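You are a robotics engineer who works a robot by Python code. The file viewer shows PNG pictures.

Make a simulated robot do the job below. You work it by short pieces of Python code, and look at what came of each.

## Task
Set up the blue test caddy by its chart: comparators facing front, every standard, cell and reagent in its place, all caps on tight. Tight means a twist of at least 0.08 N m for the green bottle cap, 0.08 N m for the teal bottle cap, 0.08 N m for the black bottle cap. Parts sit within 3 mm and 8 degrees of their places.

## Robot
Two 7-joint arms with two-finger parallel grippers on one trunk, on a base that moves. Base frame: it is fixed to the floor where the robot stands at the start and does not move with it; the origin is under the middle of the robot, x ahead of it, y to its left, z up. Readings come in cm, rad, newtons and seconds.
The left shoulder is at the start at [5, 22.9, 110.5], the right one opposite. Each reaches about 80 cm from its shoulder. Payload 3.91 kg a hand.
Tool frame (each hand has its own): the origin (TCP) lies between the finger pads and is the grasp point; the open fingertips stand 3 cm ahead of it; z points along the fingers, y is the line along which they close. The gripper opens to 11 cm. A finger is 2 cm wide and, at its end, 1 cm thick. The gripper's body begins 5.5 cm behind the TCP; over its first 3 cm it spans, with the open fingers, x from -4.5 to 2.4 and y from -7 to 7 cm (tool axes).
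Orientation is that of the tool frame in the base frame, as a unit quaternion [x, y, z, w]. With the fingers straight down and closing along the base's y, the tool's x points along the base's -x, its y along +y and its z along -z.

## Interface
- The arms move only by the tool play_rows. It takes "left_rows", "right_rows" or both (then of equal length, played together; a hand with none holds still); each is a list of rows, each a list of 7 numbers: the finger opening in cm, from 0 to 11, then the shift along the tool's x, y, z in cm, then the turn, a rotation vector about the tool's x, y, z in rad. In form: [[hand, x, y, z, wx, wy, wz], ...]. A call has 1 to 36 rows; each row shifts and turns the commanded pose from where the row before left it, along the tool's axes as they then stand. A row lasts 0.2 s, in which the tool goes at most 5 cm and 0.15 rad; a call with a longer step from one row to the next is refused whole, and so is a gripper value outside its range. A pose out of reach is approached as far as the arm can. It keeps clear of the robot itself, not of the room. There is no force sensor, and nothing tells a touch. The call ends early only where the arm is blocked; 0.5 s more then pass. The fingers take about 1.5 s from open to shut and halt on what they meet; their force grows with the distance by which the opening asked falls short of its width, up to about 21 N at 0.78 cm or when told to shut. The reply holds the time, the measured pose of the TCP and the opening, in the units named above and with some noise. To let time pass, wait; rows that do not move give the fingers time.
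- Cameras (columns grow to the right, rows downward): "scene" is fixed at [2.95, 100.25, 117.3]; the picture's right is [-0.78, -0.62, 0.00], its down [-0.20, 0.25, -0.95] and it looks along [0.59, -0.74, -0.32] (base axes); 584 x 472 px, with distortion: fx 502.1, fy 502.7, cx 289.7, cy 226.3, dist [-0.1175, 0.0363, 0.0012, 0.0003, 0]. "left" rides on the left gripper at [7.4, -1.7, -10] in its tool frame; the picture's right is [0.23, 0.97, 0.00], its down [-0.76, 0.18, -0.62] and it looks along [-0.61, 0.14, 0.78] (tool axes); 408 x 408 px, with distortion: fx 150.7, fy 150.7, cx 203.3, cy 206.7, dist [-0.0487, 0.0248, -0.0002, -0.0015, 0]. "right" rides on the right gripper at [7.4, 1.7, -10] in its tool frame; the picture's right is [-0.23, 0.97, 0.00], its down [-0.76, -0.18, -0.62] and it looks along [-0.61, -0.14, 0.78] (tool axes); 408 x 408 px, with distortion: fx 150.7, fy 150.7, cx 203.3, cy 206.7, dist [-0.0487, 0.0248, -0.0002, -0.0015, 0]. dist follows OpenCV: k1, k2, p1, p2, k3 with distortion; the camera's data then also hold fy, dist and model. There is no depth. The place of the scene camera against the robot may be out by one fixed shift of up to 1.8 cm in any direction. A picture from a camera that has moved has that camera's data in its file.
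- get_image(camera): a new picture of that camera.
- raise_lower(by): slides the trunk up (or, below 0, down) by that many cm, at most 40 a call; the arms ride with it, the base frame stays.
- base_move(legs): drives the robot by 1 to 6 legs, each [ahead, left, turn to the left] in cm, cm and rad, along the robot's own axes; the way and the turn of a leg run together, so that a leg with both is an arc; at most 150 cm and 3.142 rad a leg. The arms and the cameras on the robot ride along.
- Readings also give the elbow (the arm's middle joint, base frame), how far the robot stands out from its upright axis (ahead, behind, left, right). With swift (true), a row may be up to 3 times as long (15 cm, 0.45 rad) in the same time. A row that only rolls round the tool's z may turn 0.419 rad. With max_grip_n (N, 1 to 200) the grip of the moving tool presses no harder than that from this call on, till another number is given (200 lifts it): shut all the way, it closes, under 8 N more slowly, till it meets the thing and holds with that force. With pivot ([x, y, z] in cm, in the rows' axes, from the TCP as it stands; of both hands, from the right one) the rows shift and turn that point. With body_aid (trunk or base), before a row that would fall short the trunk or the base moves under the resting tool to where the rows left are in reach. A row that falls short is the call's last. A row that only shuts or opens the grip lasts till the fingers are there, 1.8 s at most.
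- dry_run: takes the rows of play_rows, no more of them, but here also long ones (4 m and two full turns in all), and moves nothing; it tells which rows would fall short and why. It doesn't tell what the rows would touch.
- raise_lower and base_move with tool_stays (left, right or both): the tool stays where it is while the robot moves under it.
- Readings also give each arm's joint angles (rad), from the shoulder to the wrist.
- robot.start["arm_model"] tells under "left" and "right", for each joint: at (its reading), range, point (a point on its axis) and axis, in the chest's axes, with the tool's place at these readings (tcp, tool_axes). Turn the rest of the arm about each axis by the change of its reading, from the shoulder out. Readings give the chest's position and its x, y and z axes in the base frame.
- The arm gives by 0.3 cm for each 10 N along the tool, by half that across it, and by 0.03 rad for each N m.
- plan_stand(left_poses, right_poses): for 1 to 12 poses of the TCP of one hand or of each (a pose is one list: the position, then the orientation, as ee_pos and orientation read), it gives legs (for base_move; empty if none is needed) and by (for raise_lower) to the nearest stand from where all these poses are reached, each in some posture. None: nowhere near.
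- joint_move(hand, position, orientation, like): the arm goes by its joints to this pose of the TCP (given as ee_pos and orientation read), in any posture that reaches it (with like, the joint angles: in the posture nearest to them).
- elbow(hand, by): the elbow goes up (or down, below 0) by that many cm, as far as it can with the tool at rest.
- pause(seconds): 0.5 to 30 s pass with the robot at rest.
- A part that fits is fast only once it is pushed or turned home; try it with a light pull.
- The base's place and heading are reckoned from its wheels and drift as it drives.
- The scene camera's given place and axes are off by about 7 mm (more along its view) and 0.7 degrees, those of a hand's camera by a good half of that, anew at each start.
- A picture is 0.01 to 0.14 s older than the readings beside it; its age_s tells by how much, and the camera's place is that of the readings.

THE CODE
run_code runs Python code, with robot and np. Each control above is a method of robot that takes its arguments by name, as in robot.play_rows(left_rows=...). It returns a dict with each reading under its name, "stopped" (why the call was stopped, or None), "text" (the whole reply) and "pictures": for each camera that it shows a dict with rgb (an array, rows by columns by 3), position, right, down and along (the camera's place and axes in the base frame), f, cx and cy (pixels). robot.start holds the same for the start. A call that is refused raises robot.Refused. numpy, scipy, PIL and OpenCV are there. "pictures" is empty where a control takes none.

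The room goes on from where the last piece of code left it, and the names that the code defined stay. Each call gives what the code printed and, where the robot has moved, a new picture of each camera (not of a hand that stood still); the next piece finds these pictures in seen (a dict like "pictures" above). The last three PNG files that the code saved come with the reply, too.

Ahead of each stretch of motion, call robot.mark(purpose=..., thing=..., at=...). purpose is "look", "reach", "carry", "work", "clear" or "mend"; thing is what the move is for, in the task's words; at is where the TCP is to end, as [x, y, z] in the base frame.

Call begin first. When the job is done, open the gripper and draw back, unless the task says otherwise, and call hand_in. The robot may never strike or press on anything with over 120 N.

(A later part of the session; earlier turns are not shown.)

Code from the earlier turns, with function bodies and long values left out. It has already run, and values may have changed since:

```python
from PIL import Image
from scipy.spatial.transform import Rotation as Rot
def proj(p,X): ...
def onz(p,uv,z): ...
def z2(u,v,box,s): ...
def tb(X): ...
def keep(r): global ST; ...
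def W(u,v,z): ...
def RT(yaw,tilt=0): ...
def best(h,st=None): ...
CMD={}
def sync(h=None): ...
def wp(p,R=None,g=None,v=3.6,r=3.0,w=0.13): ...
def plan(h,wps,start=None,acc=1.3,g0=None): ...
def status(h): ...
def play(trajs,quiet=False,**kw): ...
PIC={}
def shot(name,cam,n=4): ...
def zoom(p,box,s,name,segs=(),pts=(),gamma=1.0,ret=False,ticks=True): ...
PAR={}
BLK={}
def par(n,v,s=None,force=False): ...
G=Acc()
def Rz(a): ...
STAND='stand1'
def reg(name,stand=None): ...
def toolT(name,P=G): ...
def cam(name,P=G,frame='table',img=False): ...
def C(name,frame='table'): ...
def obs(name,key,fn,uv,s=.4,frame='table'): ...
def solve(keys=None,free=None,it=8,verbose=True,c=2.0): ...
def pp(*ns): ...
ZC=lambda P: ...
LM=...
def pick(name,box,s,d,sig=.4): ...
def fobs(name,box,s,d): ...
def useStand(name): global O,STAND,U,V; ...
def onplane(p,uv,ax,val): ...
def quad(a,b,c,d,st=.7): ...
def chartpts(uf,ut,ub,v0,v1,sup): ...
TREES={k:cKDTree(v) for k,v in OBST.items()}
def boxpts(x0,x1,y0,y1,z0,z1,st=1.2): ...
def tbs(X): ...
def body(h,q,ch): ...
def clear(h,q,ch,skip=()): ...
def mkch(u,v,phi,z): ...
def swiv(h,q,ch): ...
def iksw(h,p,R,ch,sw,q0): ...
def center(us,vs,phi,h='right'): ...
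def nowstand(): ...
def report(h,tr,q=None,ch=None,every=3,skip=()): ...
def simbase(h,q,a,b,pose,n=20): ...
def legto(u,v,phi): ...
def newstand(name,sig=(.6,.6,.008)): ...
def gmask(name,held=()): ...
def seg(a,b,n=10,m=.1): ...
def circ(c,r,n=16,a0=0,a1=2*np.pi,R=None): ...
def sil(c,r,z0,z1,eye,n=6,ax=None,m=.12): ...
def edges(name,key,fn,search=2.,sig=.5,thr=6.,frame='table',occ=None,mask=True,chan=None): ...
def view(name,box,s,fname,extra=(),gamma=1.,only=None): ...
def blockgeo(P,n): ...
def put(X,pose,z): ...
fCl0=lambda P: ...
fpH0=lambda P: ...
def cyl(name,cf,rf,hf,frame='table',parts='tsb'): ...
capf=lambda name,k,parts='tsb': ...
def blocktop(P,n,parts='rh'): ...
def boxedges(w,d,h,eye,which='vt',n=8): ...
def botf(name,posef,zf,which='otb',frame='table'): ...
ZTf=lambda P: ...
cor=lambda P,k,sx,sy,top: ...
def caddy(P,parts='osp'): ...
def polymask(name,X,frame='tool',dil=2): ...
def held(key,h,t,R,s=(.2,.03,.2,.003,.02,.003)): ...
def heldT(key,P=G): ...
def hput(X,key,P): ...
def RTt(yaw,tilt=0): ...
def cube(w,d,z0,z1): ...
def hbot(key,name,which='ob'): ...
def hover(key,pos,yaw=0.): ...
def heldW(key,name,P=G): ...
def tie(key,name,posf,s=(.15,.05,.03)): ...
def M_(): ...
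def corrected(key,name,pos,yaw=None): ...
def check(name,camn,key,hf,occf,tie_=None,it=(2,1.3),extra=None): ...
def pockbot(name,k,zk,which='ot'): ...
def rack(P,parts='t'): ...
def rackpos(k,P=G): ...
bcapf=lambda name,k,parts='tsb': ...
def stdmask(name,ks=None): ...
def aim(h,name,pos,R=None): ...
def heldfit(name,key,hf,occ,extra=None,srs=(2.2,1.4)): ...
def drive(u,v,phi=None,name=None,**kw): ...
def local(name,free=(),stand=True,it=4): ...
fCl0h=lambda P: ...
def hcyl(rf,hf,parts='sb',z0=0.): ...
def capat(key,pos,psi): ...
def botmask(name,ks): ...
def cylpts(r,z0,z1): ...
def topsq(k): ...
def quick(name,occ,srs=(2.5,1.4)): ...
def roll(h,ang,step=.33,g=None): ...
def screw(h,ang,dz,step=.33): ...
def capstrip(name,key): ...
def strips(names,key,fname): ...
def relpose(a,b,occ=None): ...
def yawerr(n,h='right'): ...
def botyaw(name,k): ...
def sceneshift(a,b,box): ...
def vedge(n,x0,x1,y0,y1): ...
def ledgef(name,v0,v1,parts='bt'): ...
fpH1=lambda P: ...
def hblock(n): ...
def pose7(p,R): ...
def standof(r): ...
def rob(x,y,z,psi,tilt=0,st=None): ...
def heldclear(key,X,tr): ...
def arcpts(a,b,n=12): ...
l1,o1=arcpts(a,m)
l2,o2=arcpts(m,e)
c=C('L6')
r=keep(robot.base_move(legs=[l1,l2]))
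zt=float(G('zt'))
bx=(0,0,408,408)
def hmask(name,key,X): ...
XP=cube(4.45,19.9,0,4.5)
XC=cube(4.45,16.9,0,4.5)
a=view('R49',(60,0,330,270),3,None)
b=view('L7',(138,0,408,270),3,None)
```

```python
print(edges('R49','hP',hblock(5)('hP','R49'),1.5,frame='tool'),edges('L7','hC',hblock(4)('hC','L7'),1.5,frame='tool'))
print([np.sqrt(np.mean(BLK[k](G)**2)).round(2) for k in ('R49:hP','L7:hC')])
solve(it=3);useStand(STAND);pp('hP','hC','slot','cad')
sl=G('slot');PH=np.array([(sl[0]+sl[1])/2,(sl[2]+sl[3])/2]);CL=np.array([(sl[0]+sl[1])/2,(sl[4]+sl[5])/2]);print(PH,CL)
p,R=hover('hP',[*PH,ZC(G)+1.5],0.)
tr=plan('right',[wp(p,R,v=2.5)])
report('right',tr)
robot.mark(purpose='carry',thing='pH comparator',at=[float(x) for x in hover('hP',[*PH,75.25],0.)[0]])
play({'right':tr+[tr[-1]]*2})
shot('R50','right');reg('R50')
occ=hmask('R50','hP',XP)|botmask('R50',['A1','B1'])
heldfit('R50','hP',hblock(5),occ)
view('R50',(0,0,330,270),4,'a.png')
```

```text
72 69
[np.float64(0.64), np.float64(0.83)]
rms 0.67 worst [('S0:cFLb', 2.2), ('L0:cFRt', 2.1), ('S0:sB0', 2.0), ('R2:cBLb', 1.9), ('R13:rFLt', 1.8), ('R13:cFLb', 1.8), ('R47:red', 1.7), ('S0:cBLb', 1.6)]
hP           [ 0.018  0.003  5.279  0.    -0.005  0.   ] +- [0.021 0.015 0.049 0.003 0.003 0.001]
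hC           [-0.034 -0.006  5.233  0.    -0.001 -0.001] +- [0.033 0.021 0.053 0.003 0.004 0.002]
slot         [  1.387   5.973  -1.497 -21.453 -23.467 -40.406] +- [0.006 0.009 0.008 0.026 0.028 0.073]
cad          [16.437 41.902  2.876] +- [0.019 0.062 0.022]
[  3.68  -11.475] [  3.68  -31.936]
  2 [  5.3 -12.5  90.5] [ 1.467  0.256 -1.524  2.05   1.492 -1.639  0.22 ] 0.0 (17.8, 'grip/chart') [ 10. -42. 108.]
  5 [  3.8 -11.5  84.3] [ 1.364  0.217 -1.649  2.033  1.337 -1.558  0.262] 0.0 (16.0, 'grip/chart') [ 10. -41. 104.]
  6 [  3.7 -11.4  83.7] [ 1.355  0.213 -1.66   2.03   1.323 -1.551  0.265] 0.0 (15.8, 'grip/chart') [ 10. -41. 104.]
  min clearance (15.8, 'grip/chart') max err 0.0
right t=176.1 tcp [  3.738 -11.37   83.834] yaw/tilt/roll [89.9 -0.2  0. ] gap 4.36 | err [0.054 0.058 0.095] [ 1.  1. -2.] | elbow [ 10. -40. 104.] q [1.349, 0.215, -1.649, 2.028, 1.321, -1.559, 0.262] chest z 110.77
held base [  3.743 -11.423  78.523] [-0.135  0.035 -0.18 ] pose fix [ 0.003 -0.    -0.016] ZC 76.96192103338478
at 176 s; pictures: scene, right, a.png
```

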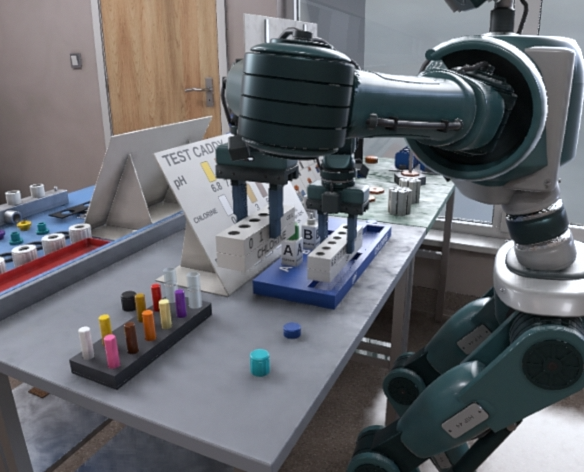

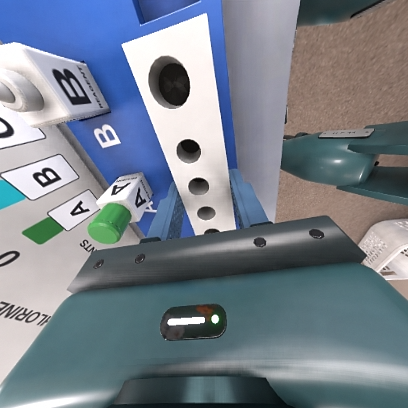

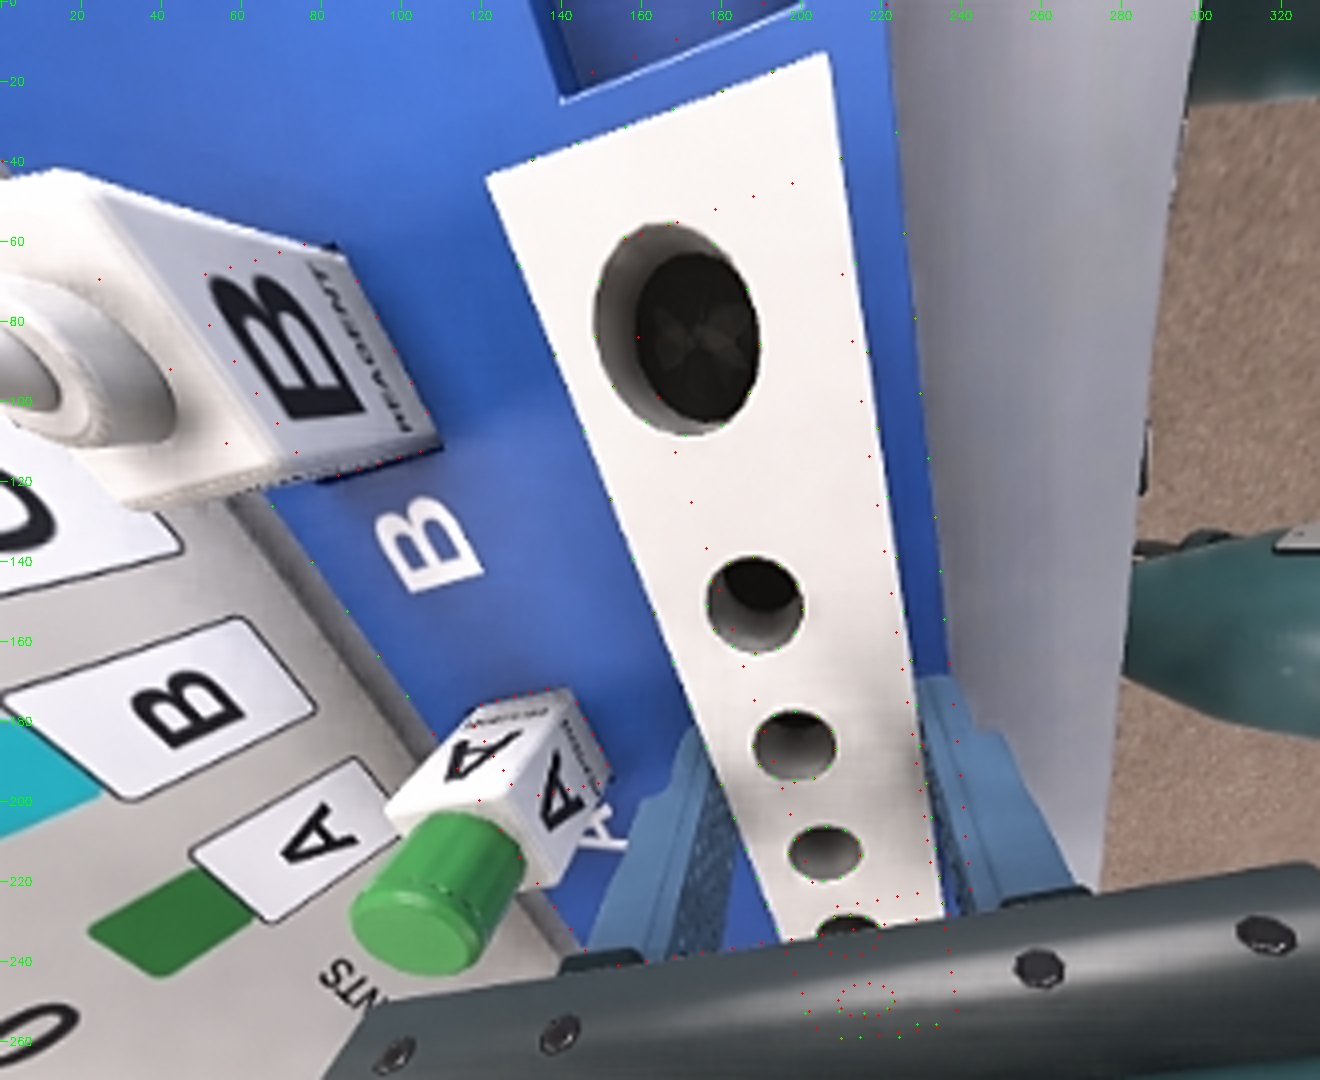

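```python
def clend(P):
    sl=P('slot');z=ZC(P);return seg([sl[0],sl[4],z],[sl[1],sl[4],z],10,.1)
print(edges('R50','hP',hblock(5)('hP','R50'),1.5,frame='tool'))
print(edges('R50','clend',clend,6,occ=occ));print(BLK['R50:clend'](G)*.5)
im=view('R50',(110,0,240,70),9,None,only=['clend','hP'])
im2=view('R50',(40,50,170,130),9,None,only=['cad'])
Image.fromarray(np.vstack([im,im2])).save('a.png')
```

```text
72
8
[3.607 3.404 3.4   3.519 3.312 3.551 3.388 3.374]
at 176 s; pictures: a.png
```

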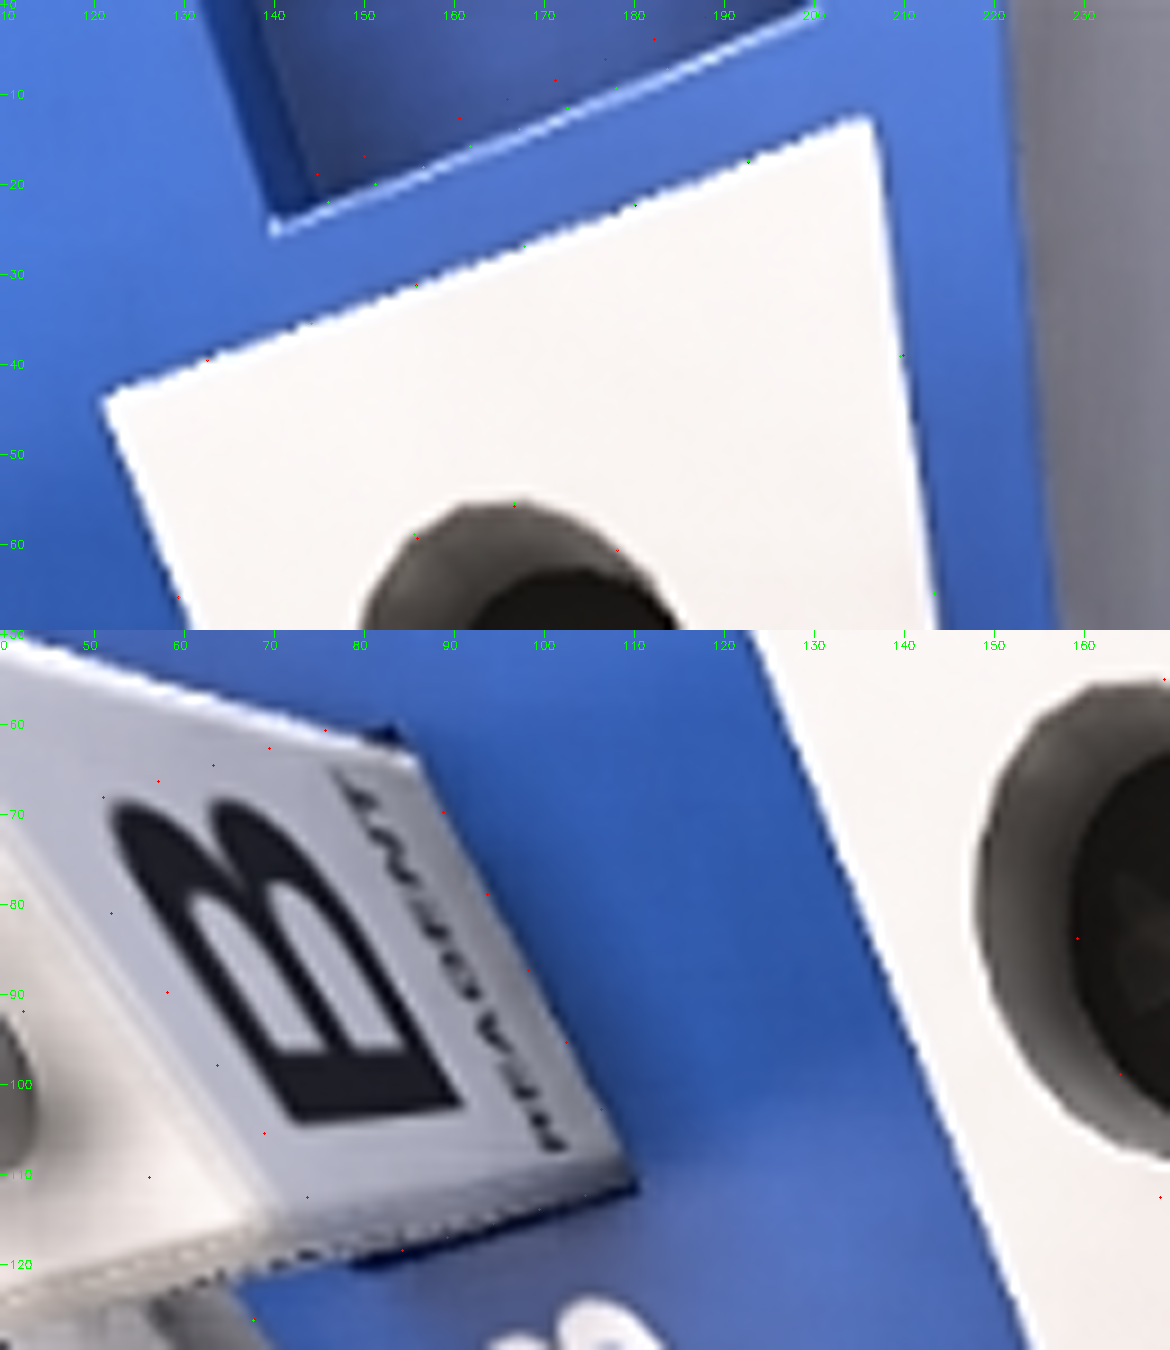

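```python
PAR['n_R50']['s'][:3]=.12
def pbv(P):
    pk=P('pock');z=ZC(P);return seg([pk[0]-pk[4]/2,pk[2]+pk[4]/2,z],[pk[0]+pk[4]/2*.4,pk[2]+pk[4]/2,z],8,.05)
for sr in (4,1.5):
    edges('R50','clend',clend,sr,occ=occ);edges('R50','cad',caddy,1.5,occ=occ,thr=8)
    solve(it=3)
useStand(STAND);b,Rb=heldW('hP','R50');print(b,np.degrees(Rot.from_matrix(Rb).as_rotvec()));pp('n_R50','stand9','slot','hP','he_right')
print(BLK['R50:clend'](G)*.5)
im=view('R50',(110,0,240,70),9,None,only=['clend','hP'])
im2=view('R50',(40,50,170,130),9,None,only=['cad'])
Image.fromarray(np.vstack([im,im2])).save('a.png')
```

```text
rms 0.67 worst [('S0:cFLb', 2.2), ('L0:cFRt', 2.1), ('S0:sB0', 2.0), ('R2:cBLb', 1.9), ('R13:rFLt', 1.8), ('R13:cFLb', 1.8), ('R47:red', 1.7), ('S0:cBLb', 1.6)]
rms 0.67 worst [('S0:cFLb', 2.2), ('L0:cFRt', 2.1), ('S0:sB0', 2.0), ('R2:cBLb', 1.9), ('R13:rFLt', 1.8), ('R13:cFLb', 1.8), ('R47:red', 1.7), ('S0:cBLb', 1.6)]
[  3.73  -11.545  78.539] [ 0.082  0.031 -0.134]
n_R50        [-0.001 -0.118 -0.015 -0.     0.    -0.   ] +- [0.045 0.044 0.036 0.001 0.001 0.001]
stand9       [46.495 34.486  0.266] +- [0.043 0.046 0.001]
slot         [  1.387   5.973  -1.497 -21.452 -23.466 -40.405] +- [0.006 0.009 0.008 0.026 0.028 0.072]
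hP           [ 0.022  0.002  5.281  0.    -0.005  0.   ] +- [0.02  0.015 0.049 0.003 0.003 0.001]
he_right     [-0.044 -0.249 -0.086 -0.001  0.003 -0.004] +- [0.019 0.013 0.042 0.    0.001 0.001]
[ 0.001  0.057 -0.126 -0.044  0.126 -0.056  0.168  0.041  0.044]
at 176 s; pictures: a.png
```

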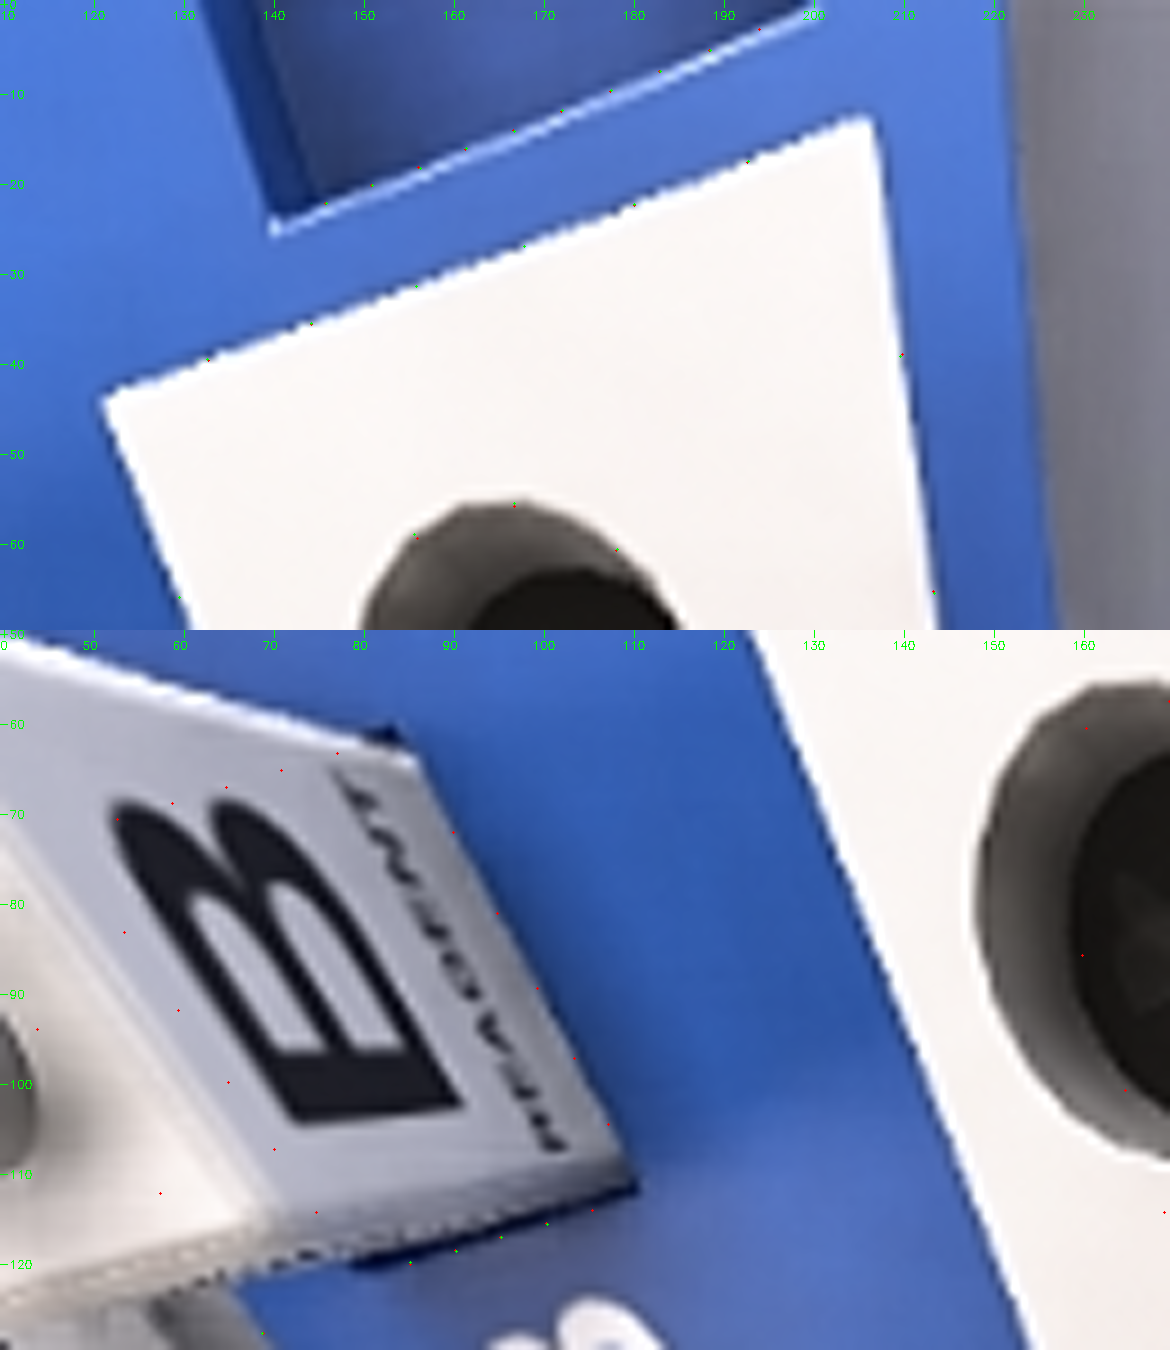

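```python
def zerr(h): return (tb(best(h)[0])-tb(CMD[h][0]))[2]
p1,R1=corrected('hP','R50',[*PH,ZC(G)+.5],0.)
p2=p1-[0,0,1.0]
play({'right':plan('right',[wp(p1,R1,v=.7,r=.3),wp(p2,R1,v=.5)])})
e=zerr('right')
if e<.22:
    p3=p1-[0,0,ZC(G)+.5-75.25+.15]
    play({'right':plan('right',[wp(p3,R1,v=.6)])+[(p3,R1,0.)]*2})
    shot('R51','right');reg('R51');occ=hmask('R51','hP',XP)|botmask('R51',['A1','B1'])
    for sr in (2.5,1.4):
        edges('R51','cad',caddy,sr,occ=occ,thr=8);edges('R51','clend',clend,sr,occ=occ);edges('R51','hP',hblock(5)('hP','R51'),sr,frame='tool');local('R51')
    b,Rb=heldW('hP','R51');print(b,np.degrees(Rot.from_matrix(Rb).as_rotvec()),np.sqrt(np.mean(BLK['R51:hP'](G)**2)))
    view('R51',(0,0,330,270),4,'a.png')
```

```text
right t=177.5 tcp [  3.609 -11.35   81.713] yaw/tilt/roll [90.  -0.2  0.1] gap 4.36 | err [-0.021  0.016  0.051] [ 2.  3. -3.] | elbow [  9. -41. 102.] q [1.312, 0.211, -1.689, 2.007, 1.271, -1.529, 0.253] chest z 110.77
right t=178.6 tcp [  3.7   -11.264  80.579] yaw/tilt/roll [90.  -0.1  0. ] gap 4.36 | err [0.071 0.102 0.279] [ 4.  2. -2.] | elbow [  9. -41. 102.] q [1.293, 0.211, -1.707, 1.991, 1.244, -1.51, 0.244] chest z 110.77
[  3.722 -11.297  75.247] [0.193 0.035 0.012] 0.3512121266336002
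at 179 s; pictures: scene, right, a.png
```

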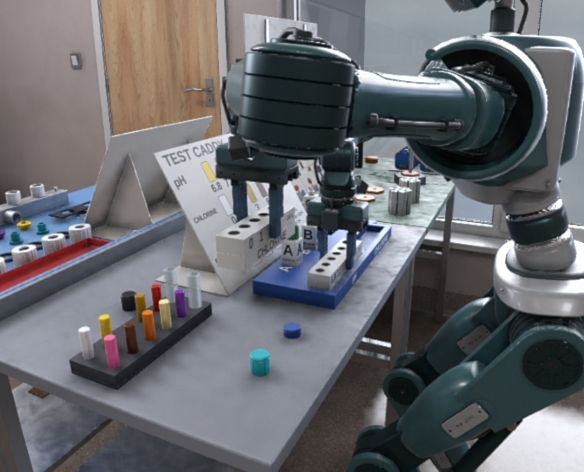

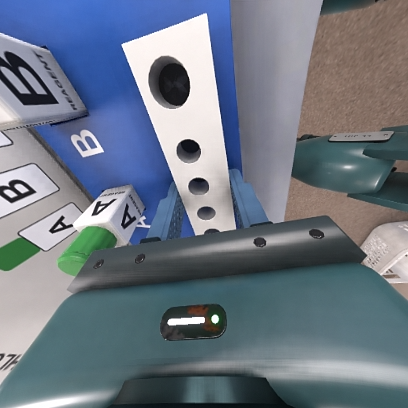

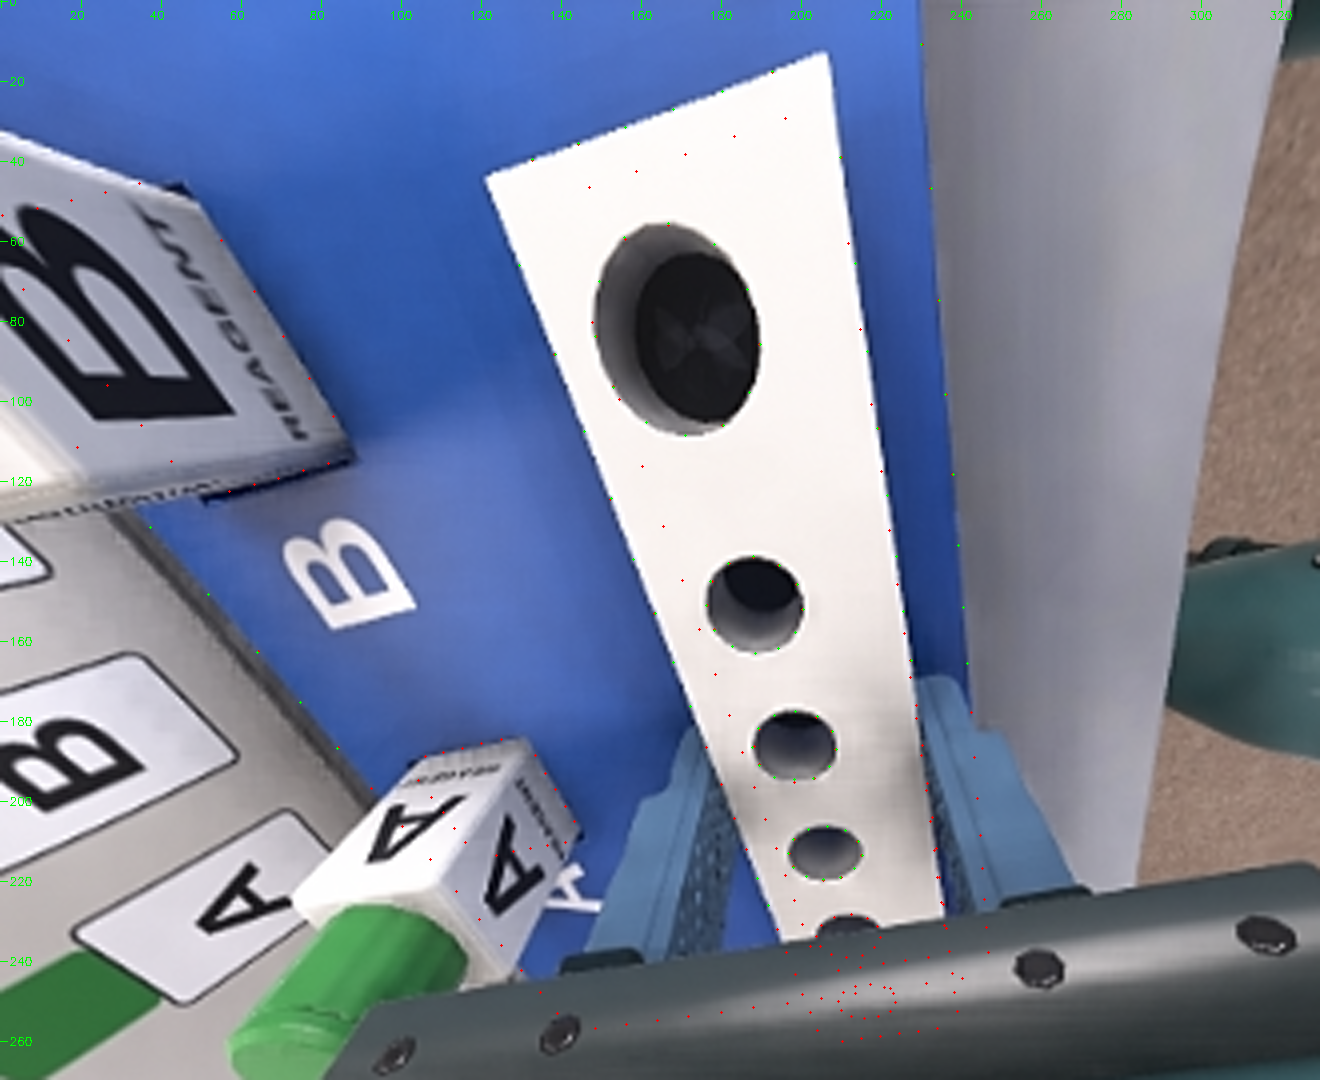

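```python
par('pH2',[PH[0]+.03,PH[1]+.05,0.],[.08,.08,.005])
print([k for k in LM], [n for n in PIC])
for n in PIC:
    if PIC[n]['cam']=='scene' and n not in('S0','S16'): continue
    if 'stand' not in PIC[n]: continue
    c=cam(n);X=np.array([23.5,-47,78.]);cc=(X-c['position'])@c['R']
    if cc[2]>0 and np.hypot(cc[0],cc[1])<1.5*cc[2]:
        uv=proj(c,X).ravel();m=PIC[n].get('mask',None)
        if m is None: m=gmask(n)
        H_,W_=m.shape
        if 0<uv[0]<W_ and 0<uv[1]<H_ and not m[int(uv[1]),int(uv[0])]: print(n,uv.round(0),c['position'].round(0),round(np.linalg.norm(cc)))
```

```text
['cFLt', 'cFLb', 'cBLt', 'cBLb', 'cFRt', 'cFRb', 'cBRt', 'pA', 'pB', 'pC', 'sF0', 'sF1', 'sF2', 'sF3', 'rFRt', 'rFRb', 'rFLt', 'rFLb', 'sB0', 'sB1', 'sB2', 'sB3', 'rBRt', 'rBRb', 'rBLt', 'rBLb', 'purple', 'red', 'cellF', 'cellR', 'clh0', 'clh1', 'clh2', 'clh3', 'clh4', 'green', 'clNF', 'clNR', 'clFF', 'clFR', 'black', 'chBL', 'amber', 'pale', 'orange', 'Atip', 'blue1', 'teal', 'sup2', 'Btip', 'sup1'] ['R2', 'S2', 'R0', 'L0', 'R1', 'S0', 'S1', 'L1', 'R3', 'R4', 'R5', 'R6', 'R7', 'R8', 'S3', 'R9', 'S4', 'R10', 'R11', 'R12', 'R13', 'R14', 'R15', 'R16', 'R17', 'S5', 'R18', 'R19', 'R20', 'R21', 'R22', 'S6', 'R23', 'S7', 'R24', 'S8', 'R25', 'S9', 'R26', 'R27', 'R28', 'R29', 'S10', 'R30', 'R31', 'S11', 'R32', 'S12', 'R33', 'S13', 'R34', 'S14', 'R35', 'R36', 'S15', 'R37', 'S16', 'R38', 'R39', 'R40', 'R41', 'R42', 'R43', 'R44', 'R45', 'R46', 'L2', 'R47', 'L3', 'L4', 'L5', 'L6', 'R48', 'R49', 'L7', 'S17', 'R50', 'R51']
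L0 [ 56. 241.] [-19.   8. 113.] 78
S0 [312. 205.] [-26.  76. 117.] 138
R7 [144. 170.] [ 51.  -4. 115.] 63
R8 [252. 145.] [ 11.  -4. 115.] 58
R9 [260. 206.] [15. -9. 91.] 41
R37 [318. 120.] [  3.  -0. 110.] 60
S16 [312. 205.] [-26.  76. 117.] 138
R38 [260. 137.] [ 16.  -3. 110.] 55
R39 [142. 166.] [ 50.  -4. 110.] 60
R40 [142. 192.] [ 50.  -4. 100.] 55
R41 [115. 214.] [ 50. -16.  84.] 41
R42 [106. 226.] [ 50. -19.  81.] 39
at 179 s; pictures: none, as the robot has not moved
```

```python
ims=[];BX={}
for n in ['R9','R8','R37','R38','R41','R42']:
    uv=proj(cam(n),np.array([23.5,-47,78.])).ravel();BX[n]=(int(uv[0])-25,int(uv[1])-25,int(uv[0])+25,int(uv[1])+25)
    ims.append(view(n,BX[n],9,None,only=['zzz'],extra=[(put(cube(3.37,3.37,0,6.94),[23.5,-47,0],zt),'table')]))
Image.fromarray(np.vstack([np.hstack(ims[:3]),np.hstack(ims[3:])])).save('a.png');print(BX)
```

```text
{'R9': (235, 180, 285, 230), 'R8': (227, 119, 277, 169), 'R37': (293, 95, 343, 145), 'R38': (235, 112, 285, 162), 'R41': (89, 189, 139, 239), 'R42': (81, 200, 131, 250)}
at 179 s; pictures: a.png
```

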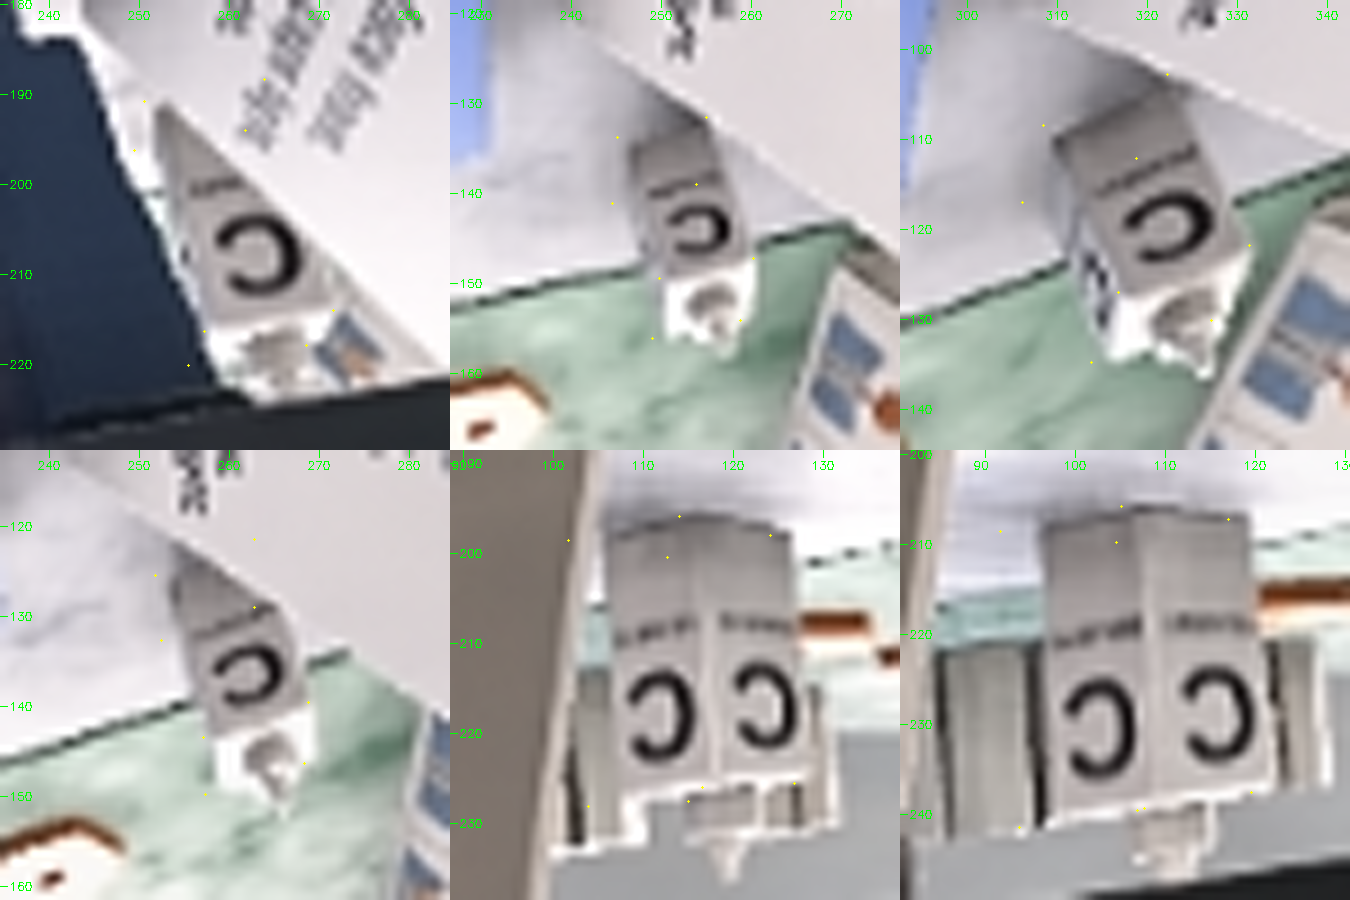

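```python
par('C0',[23.9,-47.5,0.],[2,2,.5],force=True)
for sr in (4,2.5,1.5):
    for n in ['R8','R37','R38','R41','R42']:
        edges(n,'C0',botf(n,lambda P:P('C0'),lambda P:P('zt'),'ob' if n in('R41','R42') else 'o'),sr,sig=1.)
    solve([k for k in BLK if k.endswith(':C0')],free=['C0'],it=4)
pp('C0')
ims=[view(n,BX[n],9,None,only=['C0'],extra=[(put(cube(3.37,3.37,0,6.94),G('C0'),zt),'table')]) for n in BX]
Image.fromarray(np.vstack([np.hstack(ims[:3]),np.hstack(ims[3:])])).save('a.png')
```

```text
rms 1.24 worst [('R41:C0', 1.5), ('R37:C0', 1.4), ('R38:C0', 1.3), ('R42:C0', 1.0), ('R8:C0', 1.0)]
rms 0.97 worst [('R37:C0', 1.3), ('R38:C0', 1.0), ('R8:C0', 0.9), ('R41:C0', 0.8), ('R42:C0', 0.7)]
rms 0.67 worst [('R8:C0', 0.8), ('R37:C0', 0.8), ('R41:C0', 0.6), ('R38:C0', 0.6), ('R42:C0', 0.4)]
C0           [ 23.981 -47.317   0.277] +- [0.032 0.05  0.025]
at 179 s; pictures: a.png
```

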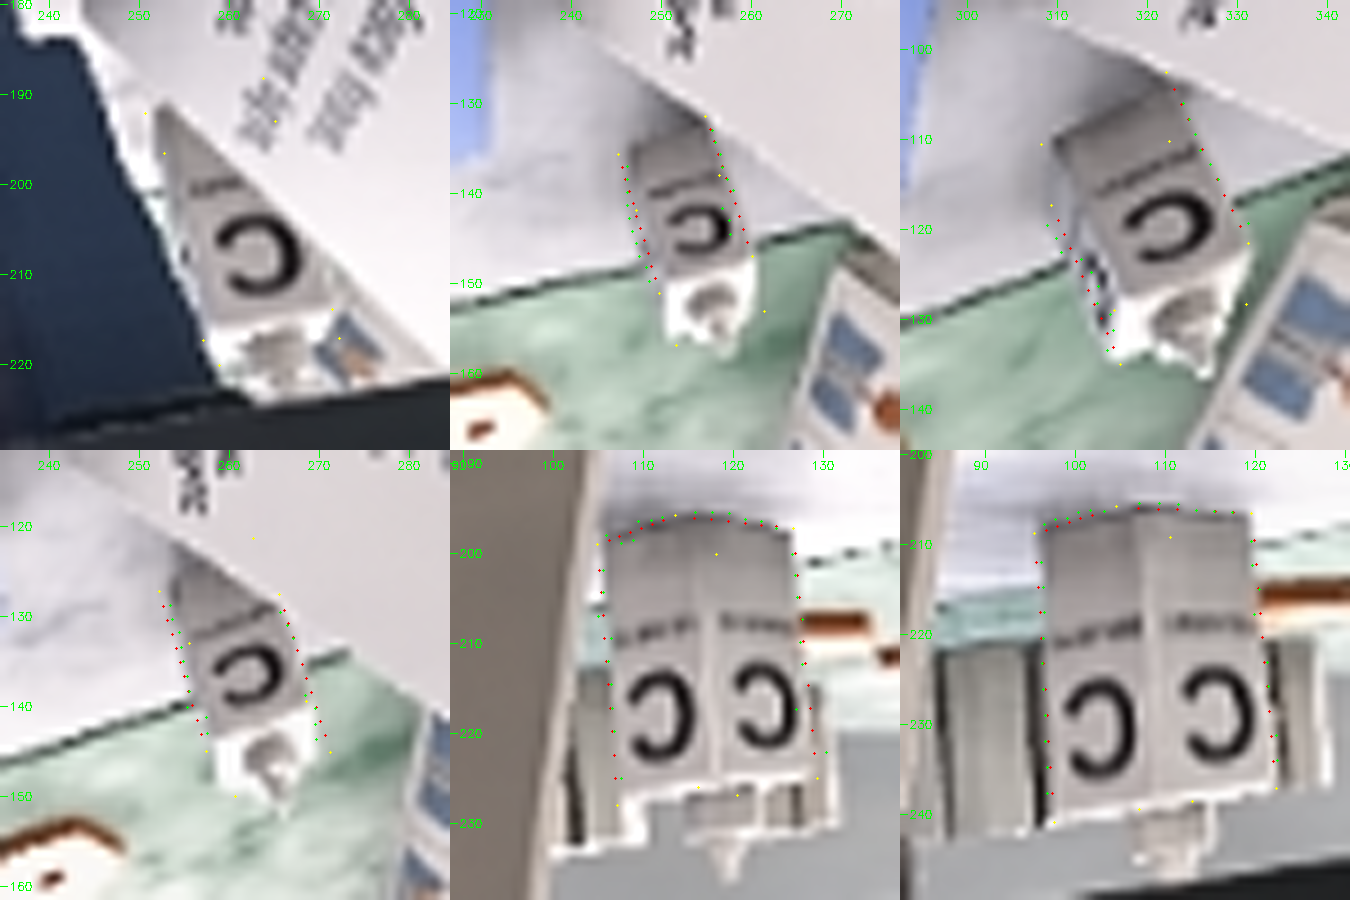

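```python
for k in [k for k in BLK if k.endswith(':C0')]: BLK.pop(k)
c=G('C0').copy();par('C0',[c[0],c[1],.2],[.5,.5,.2],force=True)
p0,R0=CMD['right'];pr=p0+[0,0,.22]
rel=[(pr,R0,0.),(pr,R0,6.2)]
pa=W(c[0],c[1],86.3);Ra=RT(100)
tr=plan('right',[wp(pr+[0,0,7],R0,6.2,v=3,r=3),wp(W(9,-34,89.5),RT(95),r=6),wp(W(c[0]-2,c[1],89),Ra,r=2),wp(pa,Ra,v=2)],start=(pr,R0),g0=6.2)
q=report('right',tr);print(len(tr))
report('right',plan('right',[wp(W(c[0],c[1],80.4),Ra,v=2)],start=(pa,Ra)),q)
```

```text
2 [  3.7 -11.5  85.7] [ 1.375  0.216 -1.612  2.048  1.364 -1.591  0.267] 0.0 (16.9, 'grip/chart') [ 10. -41. 105.]
  5 [  5.8 -20.4  88.3] [ 1.426  0.539 -1.557  2.216  1.434 -1.601  0.073] 0.0 (16.3, 'grip/chart') [  7. -50. 107.]
  8 [  8.3 -30.5  89.2] [ 1.445  0.91  -1.532  2.271  1.472 -1.575 -0.278] 0.0 (14.4, 'grip/chart') [  0. -59. 108.]
  11 [ 14.  -39.1  89.3] [ 1.455  1.098 -1.52   2.073  1.5   -1.551 -0.71 ] 0.0 (9.6, 'grip/chart') [ -4. -63. 109.]
  14 [ 21.  -46.3  89. ] [ 1.461  1.089 -1.516  1.73   1.514 -1.537 -1.091] 0.0 (4.4, 'grip/chart') [ -4. -63. 109.]
  17 [ 24.  -47.3  86.3] [ 1.422  1.017 -1.535  1.57   1.492 -1.48  -1.184] 0.0 (2.2, 'grip/chart') [ -2. -62. 108.]
  min clearance (2.2, 'grip/chart') max err 0.0
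18
  2 [ 24.  -47.3  82.5] [ 1.357  0.999 -1.562  1.539  1.459 -1.397 -1.189] 0.0 (2.2, 'grip/chart') [ -2. -61. 107.]
  4 [ 24.  -47.3  80.4] [ 1.322  0.985 -1.575  1.516  1.443 -1.353 -1.194] 0.0 (2.2, 'grip/chart') [ -2. -61. 106.]
  min clearance (2.2, 'grip/chart') max err 0.0
at 179 s; pictures: none, as the robot has not moved
```

```python
robot.mark(purpose='clear',thing='pH comparator',at=[float(x) for x in pr+[0,0,7]])
pa=W(23.,-47.7,87.3)
tr=plan('right',[wp(pr+[0,0,7],R0,6.2,v=3,r=3),wp(W(9,-34,89.5),RT(95),r=6),wp(W(20,-46.5,89),Ra,r=2),wp(pa,Ra,v=2)],start=(pr,R0),g0=6.2)
play({'right':rel+tr[:3]},quiet=True)
robot.mark(purpose='reach',thing='reagent bottle C',at=[float(x) for x in W(c[0],c[1],80.4)])
play({'right':tr[3:]+[tr[-1]]*2})
shot('R52','right');reg('R52')
view('R52',(0,0,408,300),3,'a.png',extra=[(put(cube(3.37,3.37,0,6.94),G('C0'),zt),'table'),(caddy(G),'table'),(TREES['chart'].data[TREES['chart'].data[:,1]<-39.2],'table')])
```

```text
right t=183.7 tcp [ 23.    -47.652  87.321] yaw/tilt/roll [99.8  0.   0.3] gap 6.16 | err [-0.     0.048  0.021] [-2.  4. -4.] | elbow [ -3. -62. 109.] q [1.436, 1.049, -1.531, 1.611, 1.503, -1.501, -1.171] chest z 110.87
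at 184 s; pictures: scene, right, a.png
```

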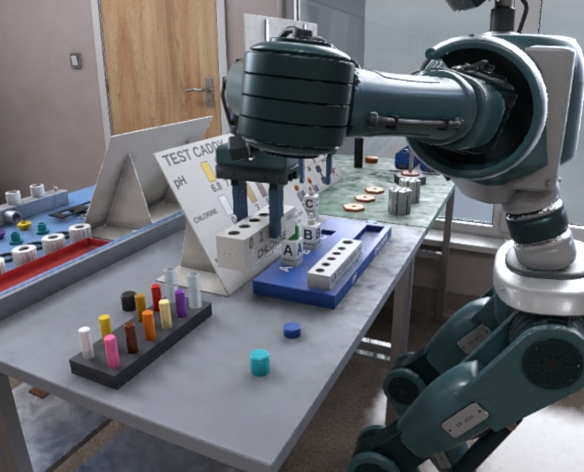

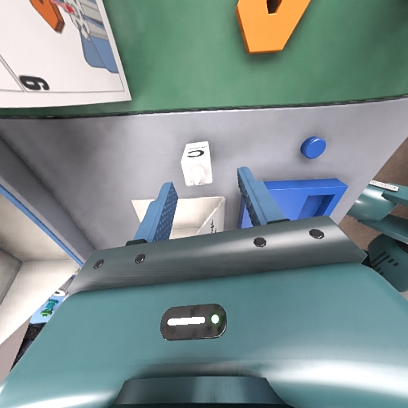

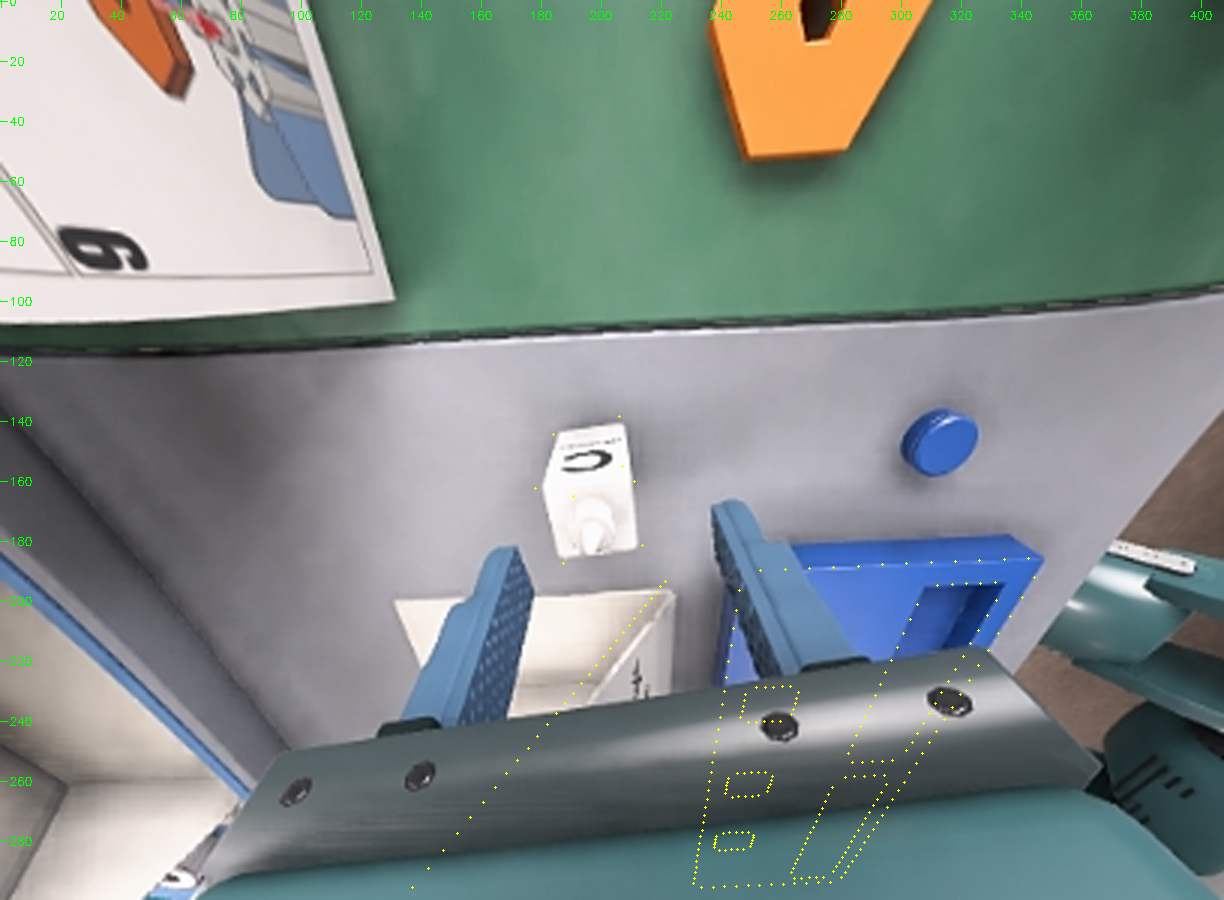

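```python
x=onz(C('R52'),z2(940,443,(0,0,408,300),3),zt+.9);print(x);par('blue20',x[:2],[1,1],force=True)
for sr in (3,2,1.3):
    print(edges('R52','cad',caddy,min(sr,2),thr=8),edges('R52','C0',botf('R52',lambda P:P('C0'),lambda P:P('zt'),'obT'),sr),edges('R52','blue2',bcapf('R52','blue20'),sr))
    local('R52',free=['C0','blue20'])
solve(it=3);useStand(STAND);pp('C0','blue20','n_R52','slot','cad')
a=view('R52',(160,120,240,200),9,None);b=view('R52',(275,125,355,205),9,None)
Image.fromarray(np.hstack([a,b])).save('a.png')
```

```text
[  6.842 -47.583  74.98 ]
25 44 28
25 44 28
25 44 28
rms 0.67 worst [('L0:cFRt', 2.3), ('S0:cFLb', 2.2), ('S0:sB0', 2.0), ('R2:cBLb', 1.9), ('R13:rFLt', 1.8), ('R13:cFLb', 1.8), ('R47:red', 1.7), ('S0:cBLb', 1.6)]
C0           [ 23.88  -47.257   0.064] +- [0.05  0.06  0.012]
blue20       [  6.78  -47.484] +- [0.047 0.056]
n_R52        [-0.019 -0.006  0.047 -0.    -0.     0.   ] +- [0.041 0.043 0.039 0.001 0.001 0.001]
slot         [  1.388   5.974  -1.497 -21.456 -23.469 -40.356] +- [0.006 0.008 0.008 0.025 0.027 0.056]
cad          [16.44  41.929  2.884] +- [0.018 0.05  0.022]
at 184 s; pictures: a.png
```

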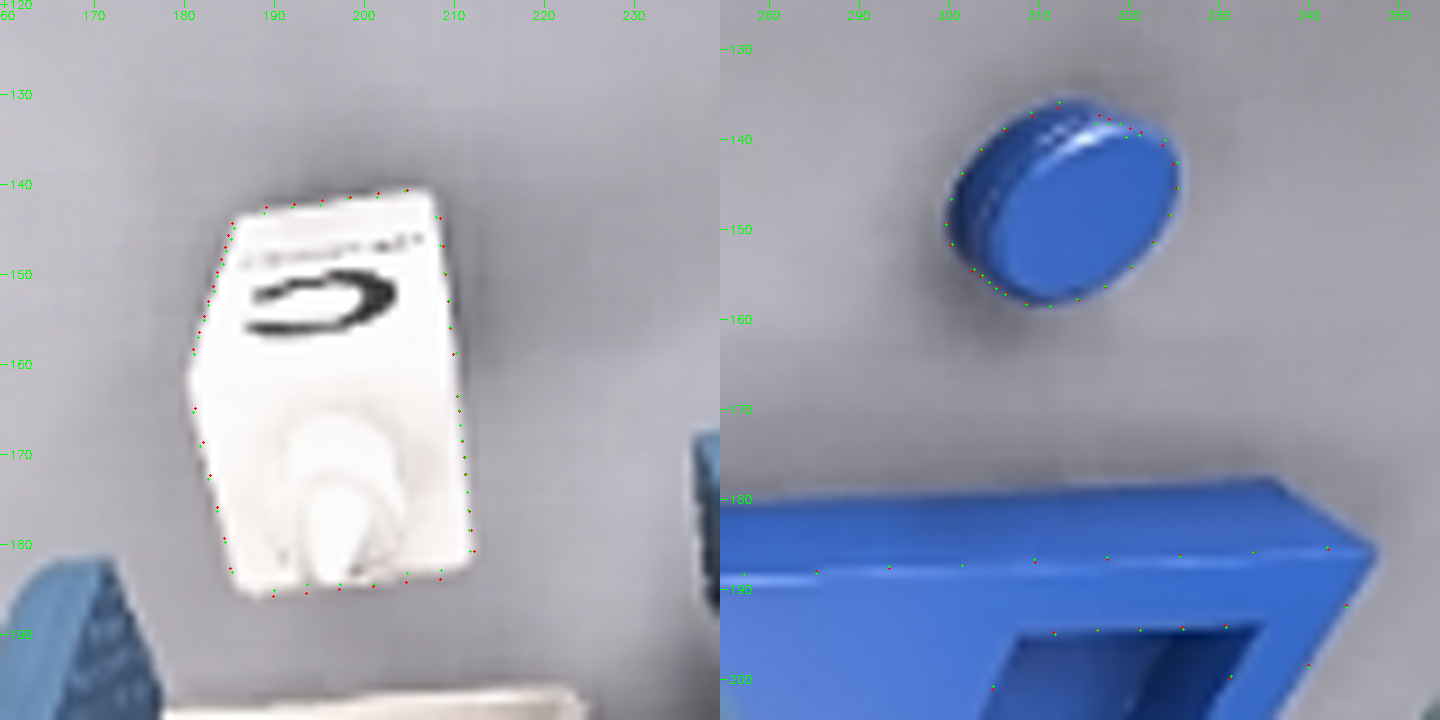

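```python
c=G('C0');Rg=RT(90+np.degrees(c[2]));pg=aim('right','R52',[c[0],c[1],zt+6.3])
tr=plan('right',[wp(pg+[0,0,4],Rg,5.6,v=1.6,r=1.5),wp(pg,Rg,v=1.6)])
report('right',tr)
play({'right':tr+[(pg,Rg,0.),(pg,Rg,0.)]})
shot('R53','right');reg('R53')
tt,Rt=toolT('R53');held('hCb','right',Rt.T@(np.array([c[0],c[1],zt])-tt),Rt.T@Rz(c[2]),s=(.15,.03,.1,.003,.02,.003))
print(G('hCb'))
view('R53',(130,100,280,250),7,'a.png',extra=[(hbot('hCb','R53')(G),'tool')])
```

```text
2 [ 23.8 -47.3  83.9] [ 1.379  1.008 -1.553  1.555  1.47  -1.425 -1.082] 0.0 (2.8, 'grip/chart') [ -2. -61. 107.]
  5 [ 23.9 -47.3  80.3] [ 1.319  0.984 -1.577  1.514  1.442 -1.349 -1.083] 0.0 (2.9, 'grip/chart') [ -2. -61. 106.]
  min clearance (2.8, 'grip/chart') max err 0.0
right t=186.3 tcp [ 23.954 -47.251  80.43 ] yaw/tilt/roll [93.3  0.  -0.1] gap 3.38 | err [0.056 0.048 0.118] [ 1. -1. -6.] | elbow [ -2. -61. 106.] q [1.306, 0.984, -1.553, 1.517, 1.433, -1.358, -1.077] chest z 110.87
[0.005 0.083 6.35  0.    0.    0.   ]
at 186 s; pictures: scene, right, a.png
```

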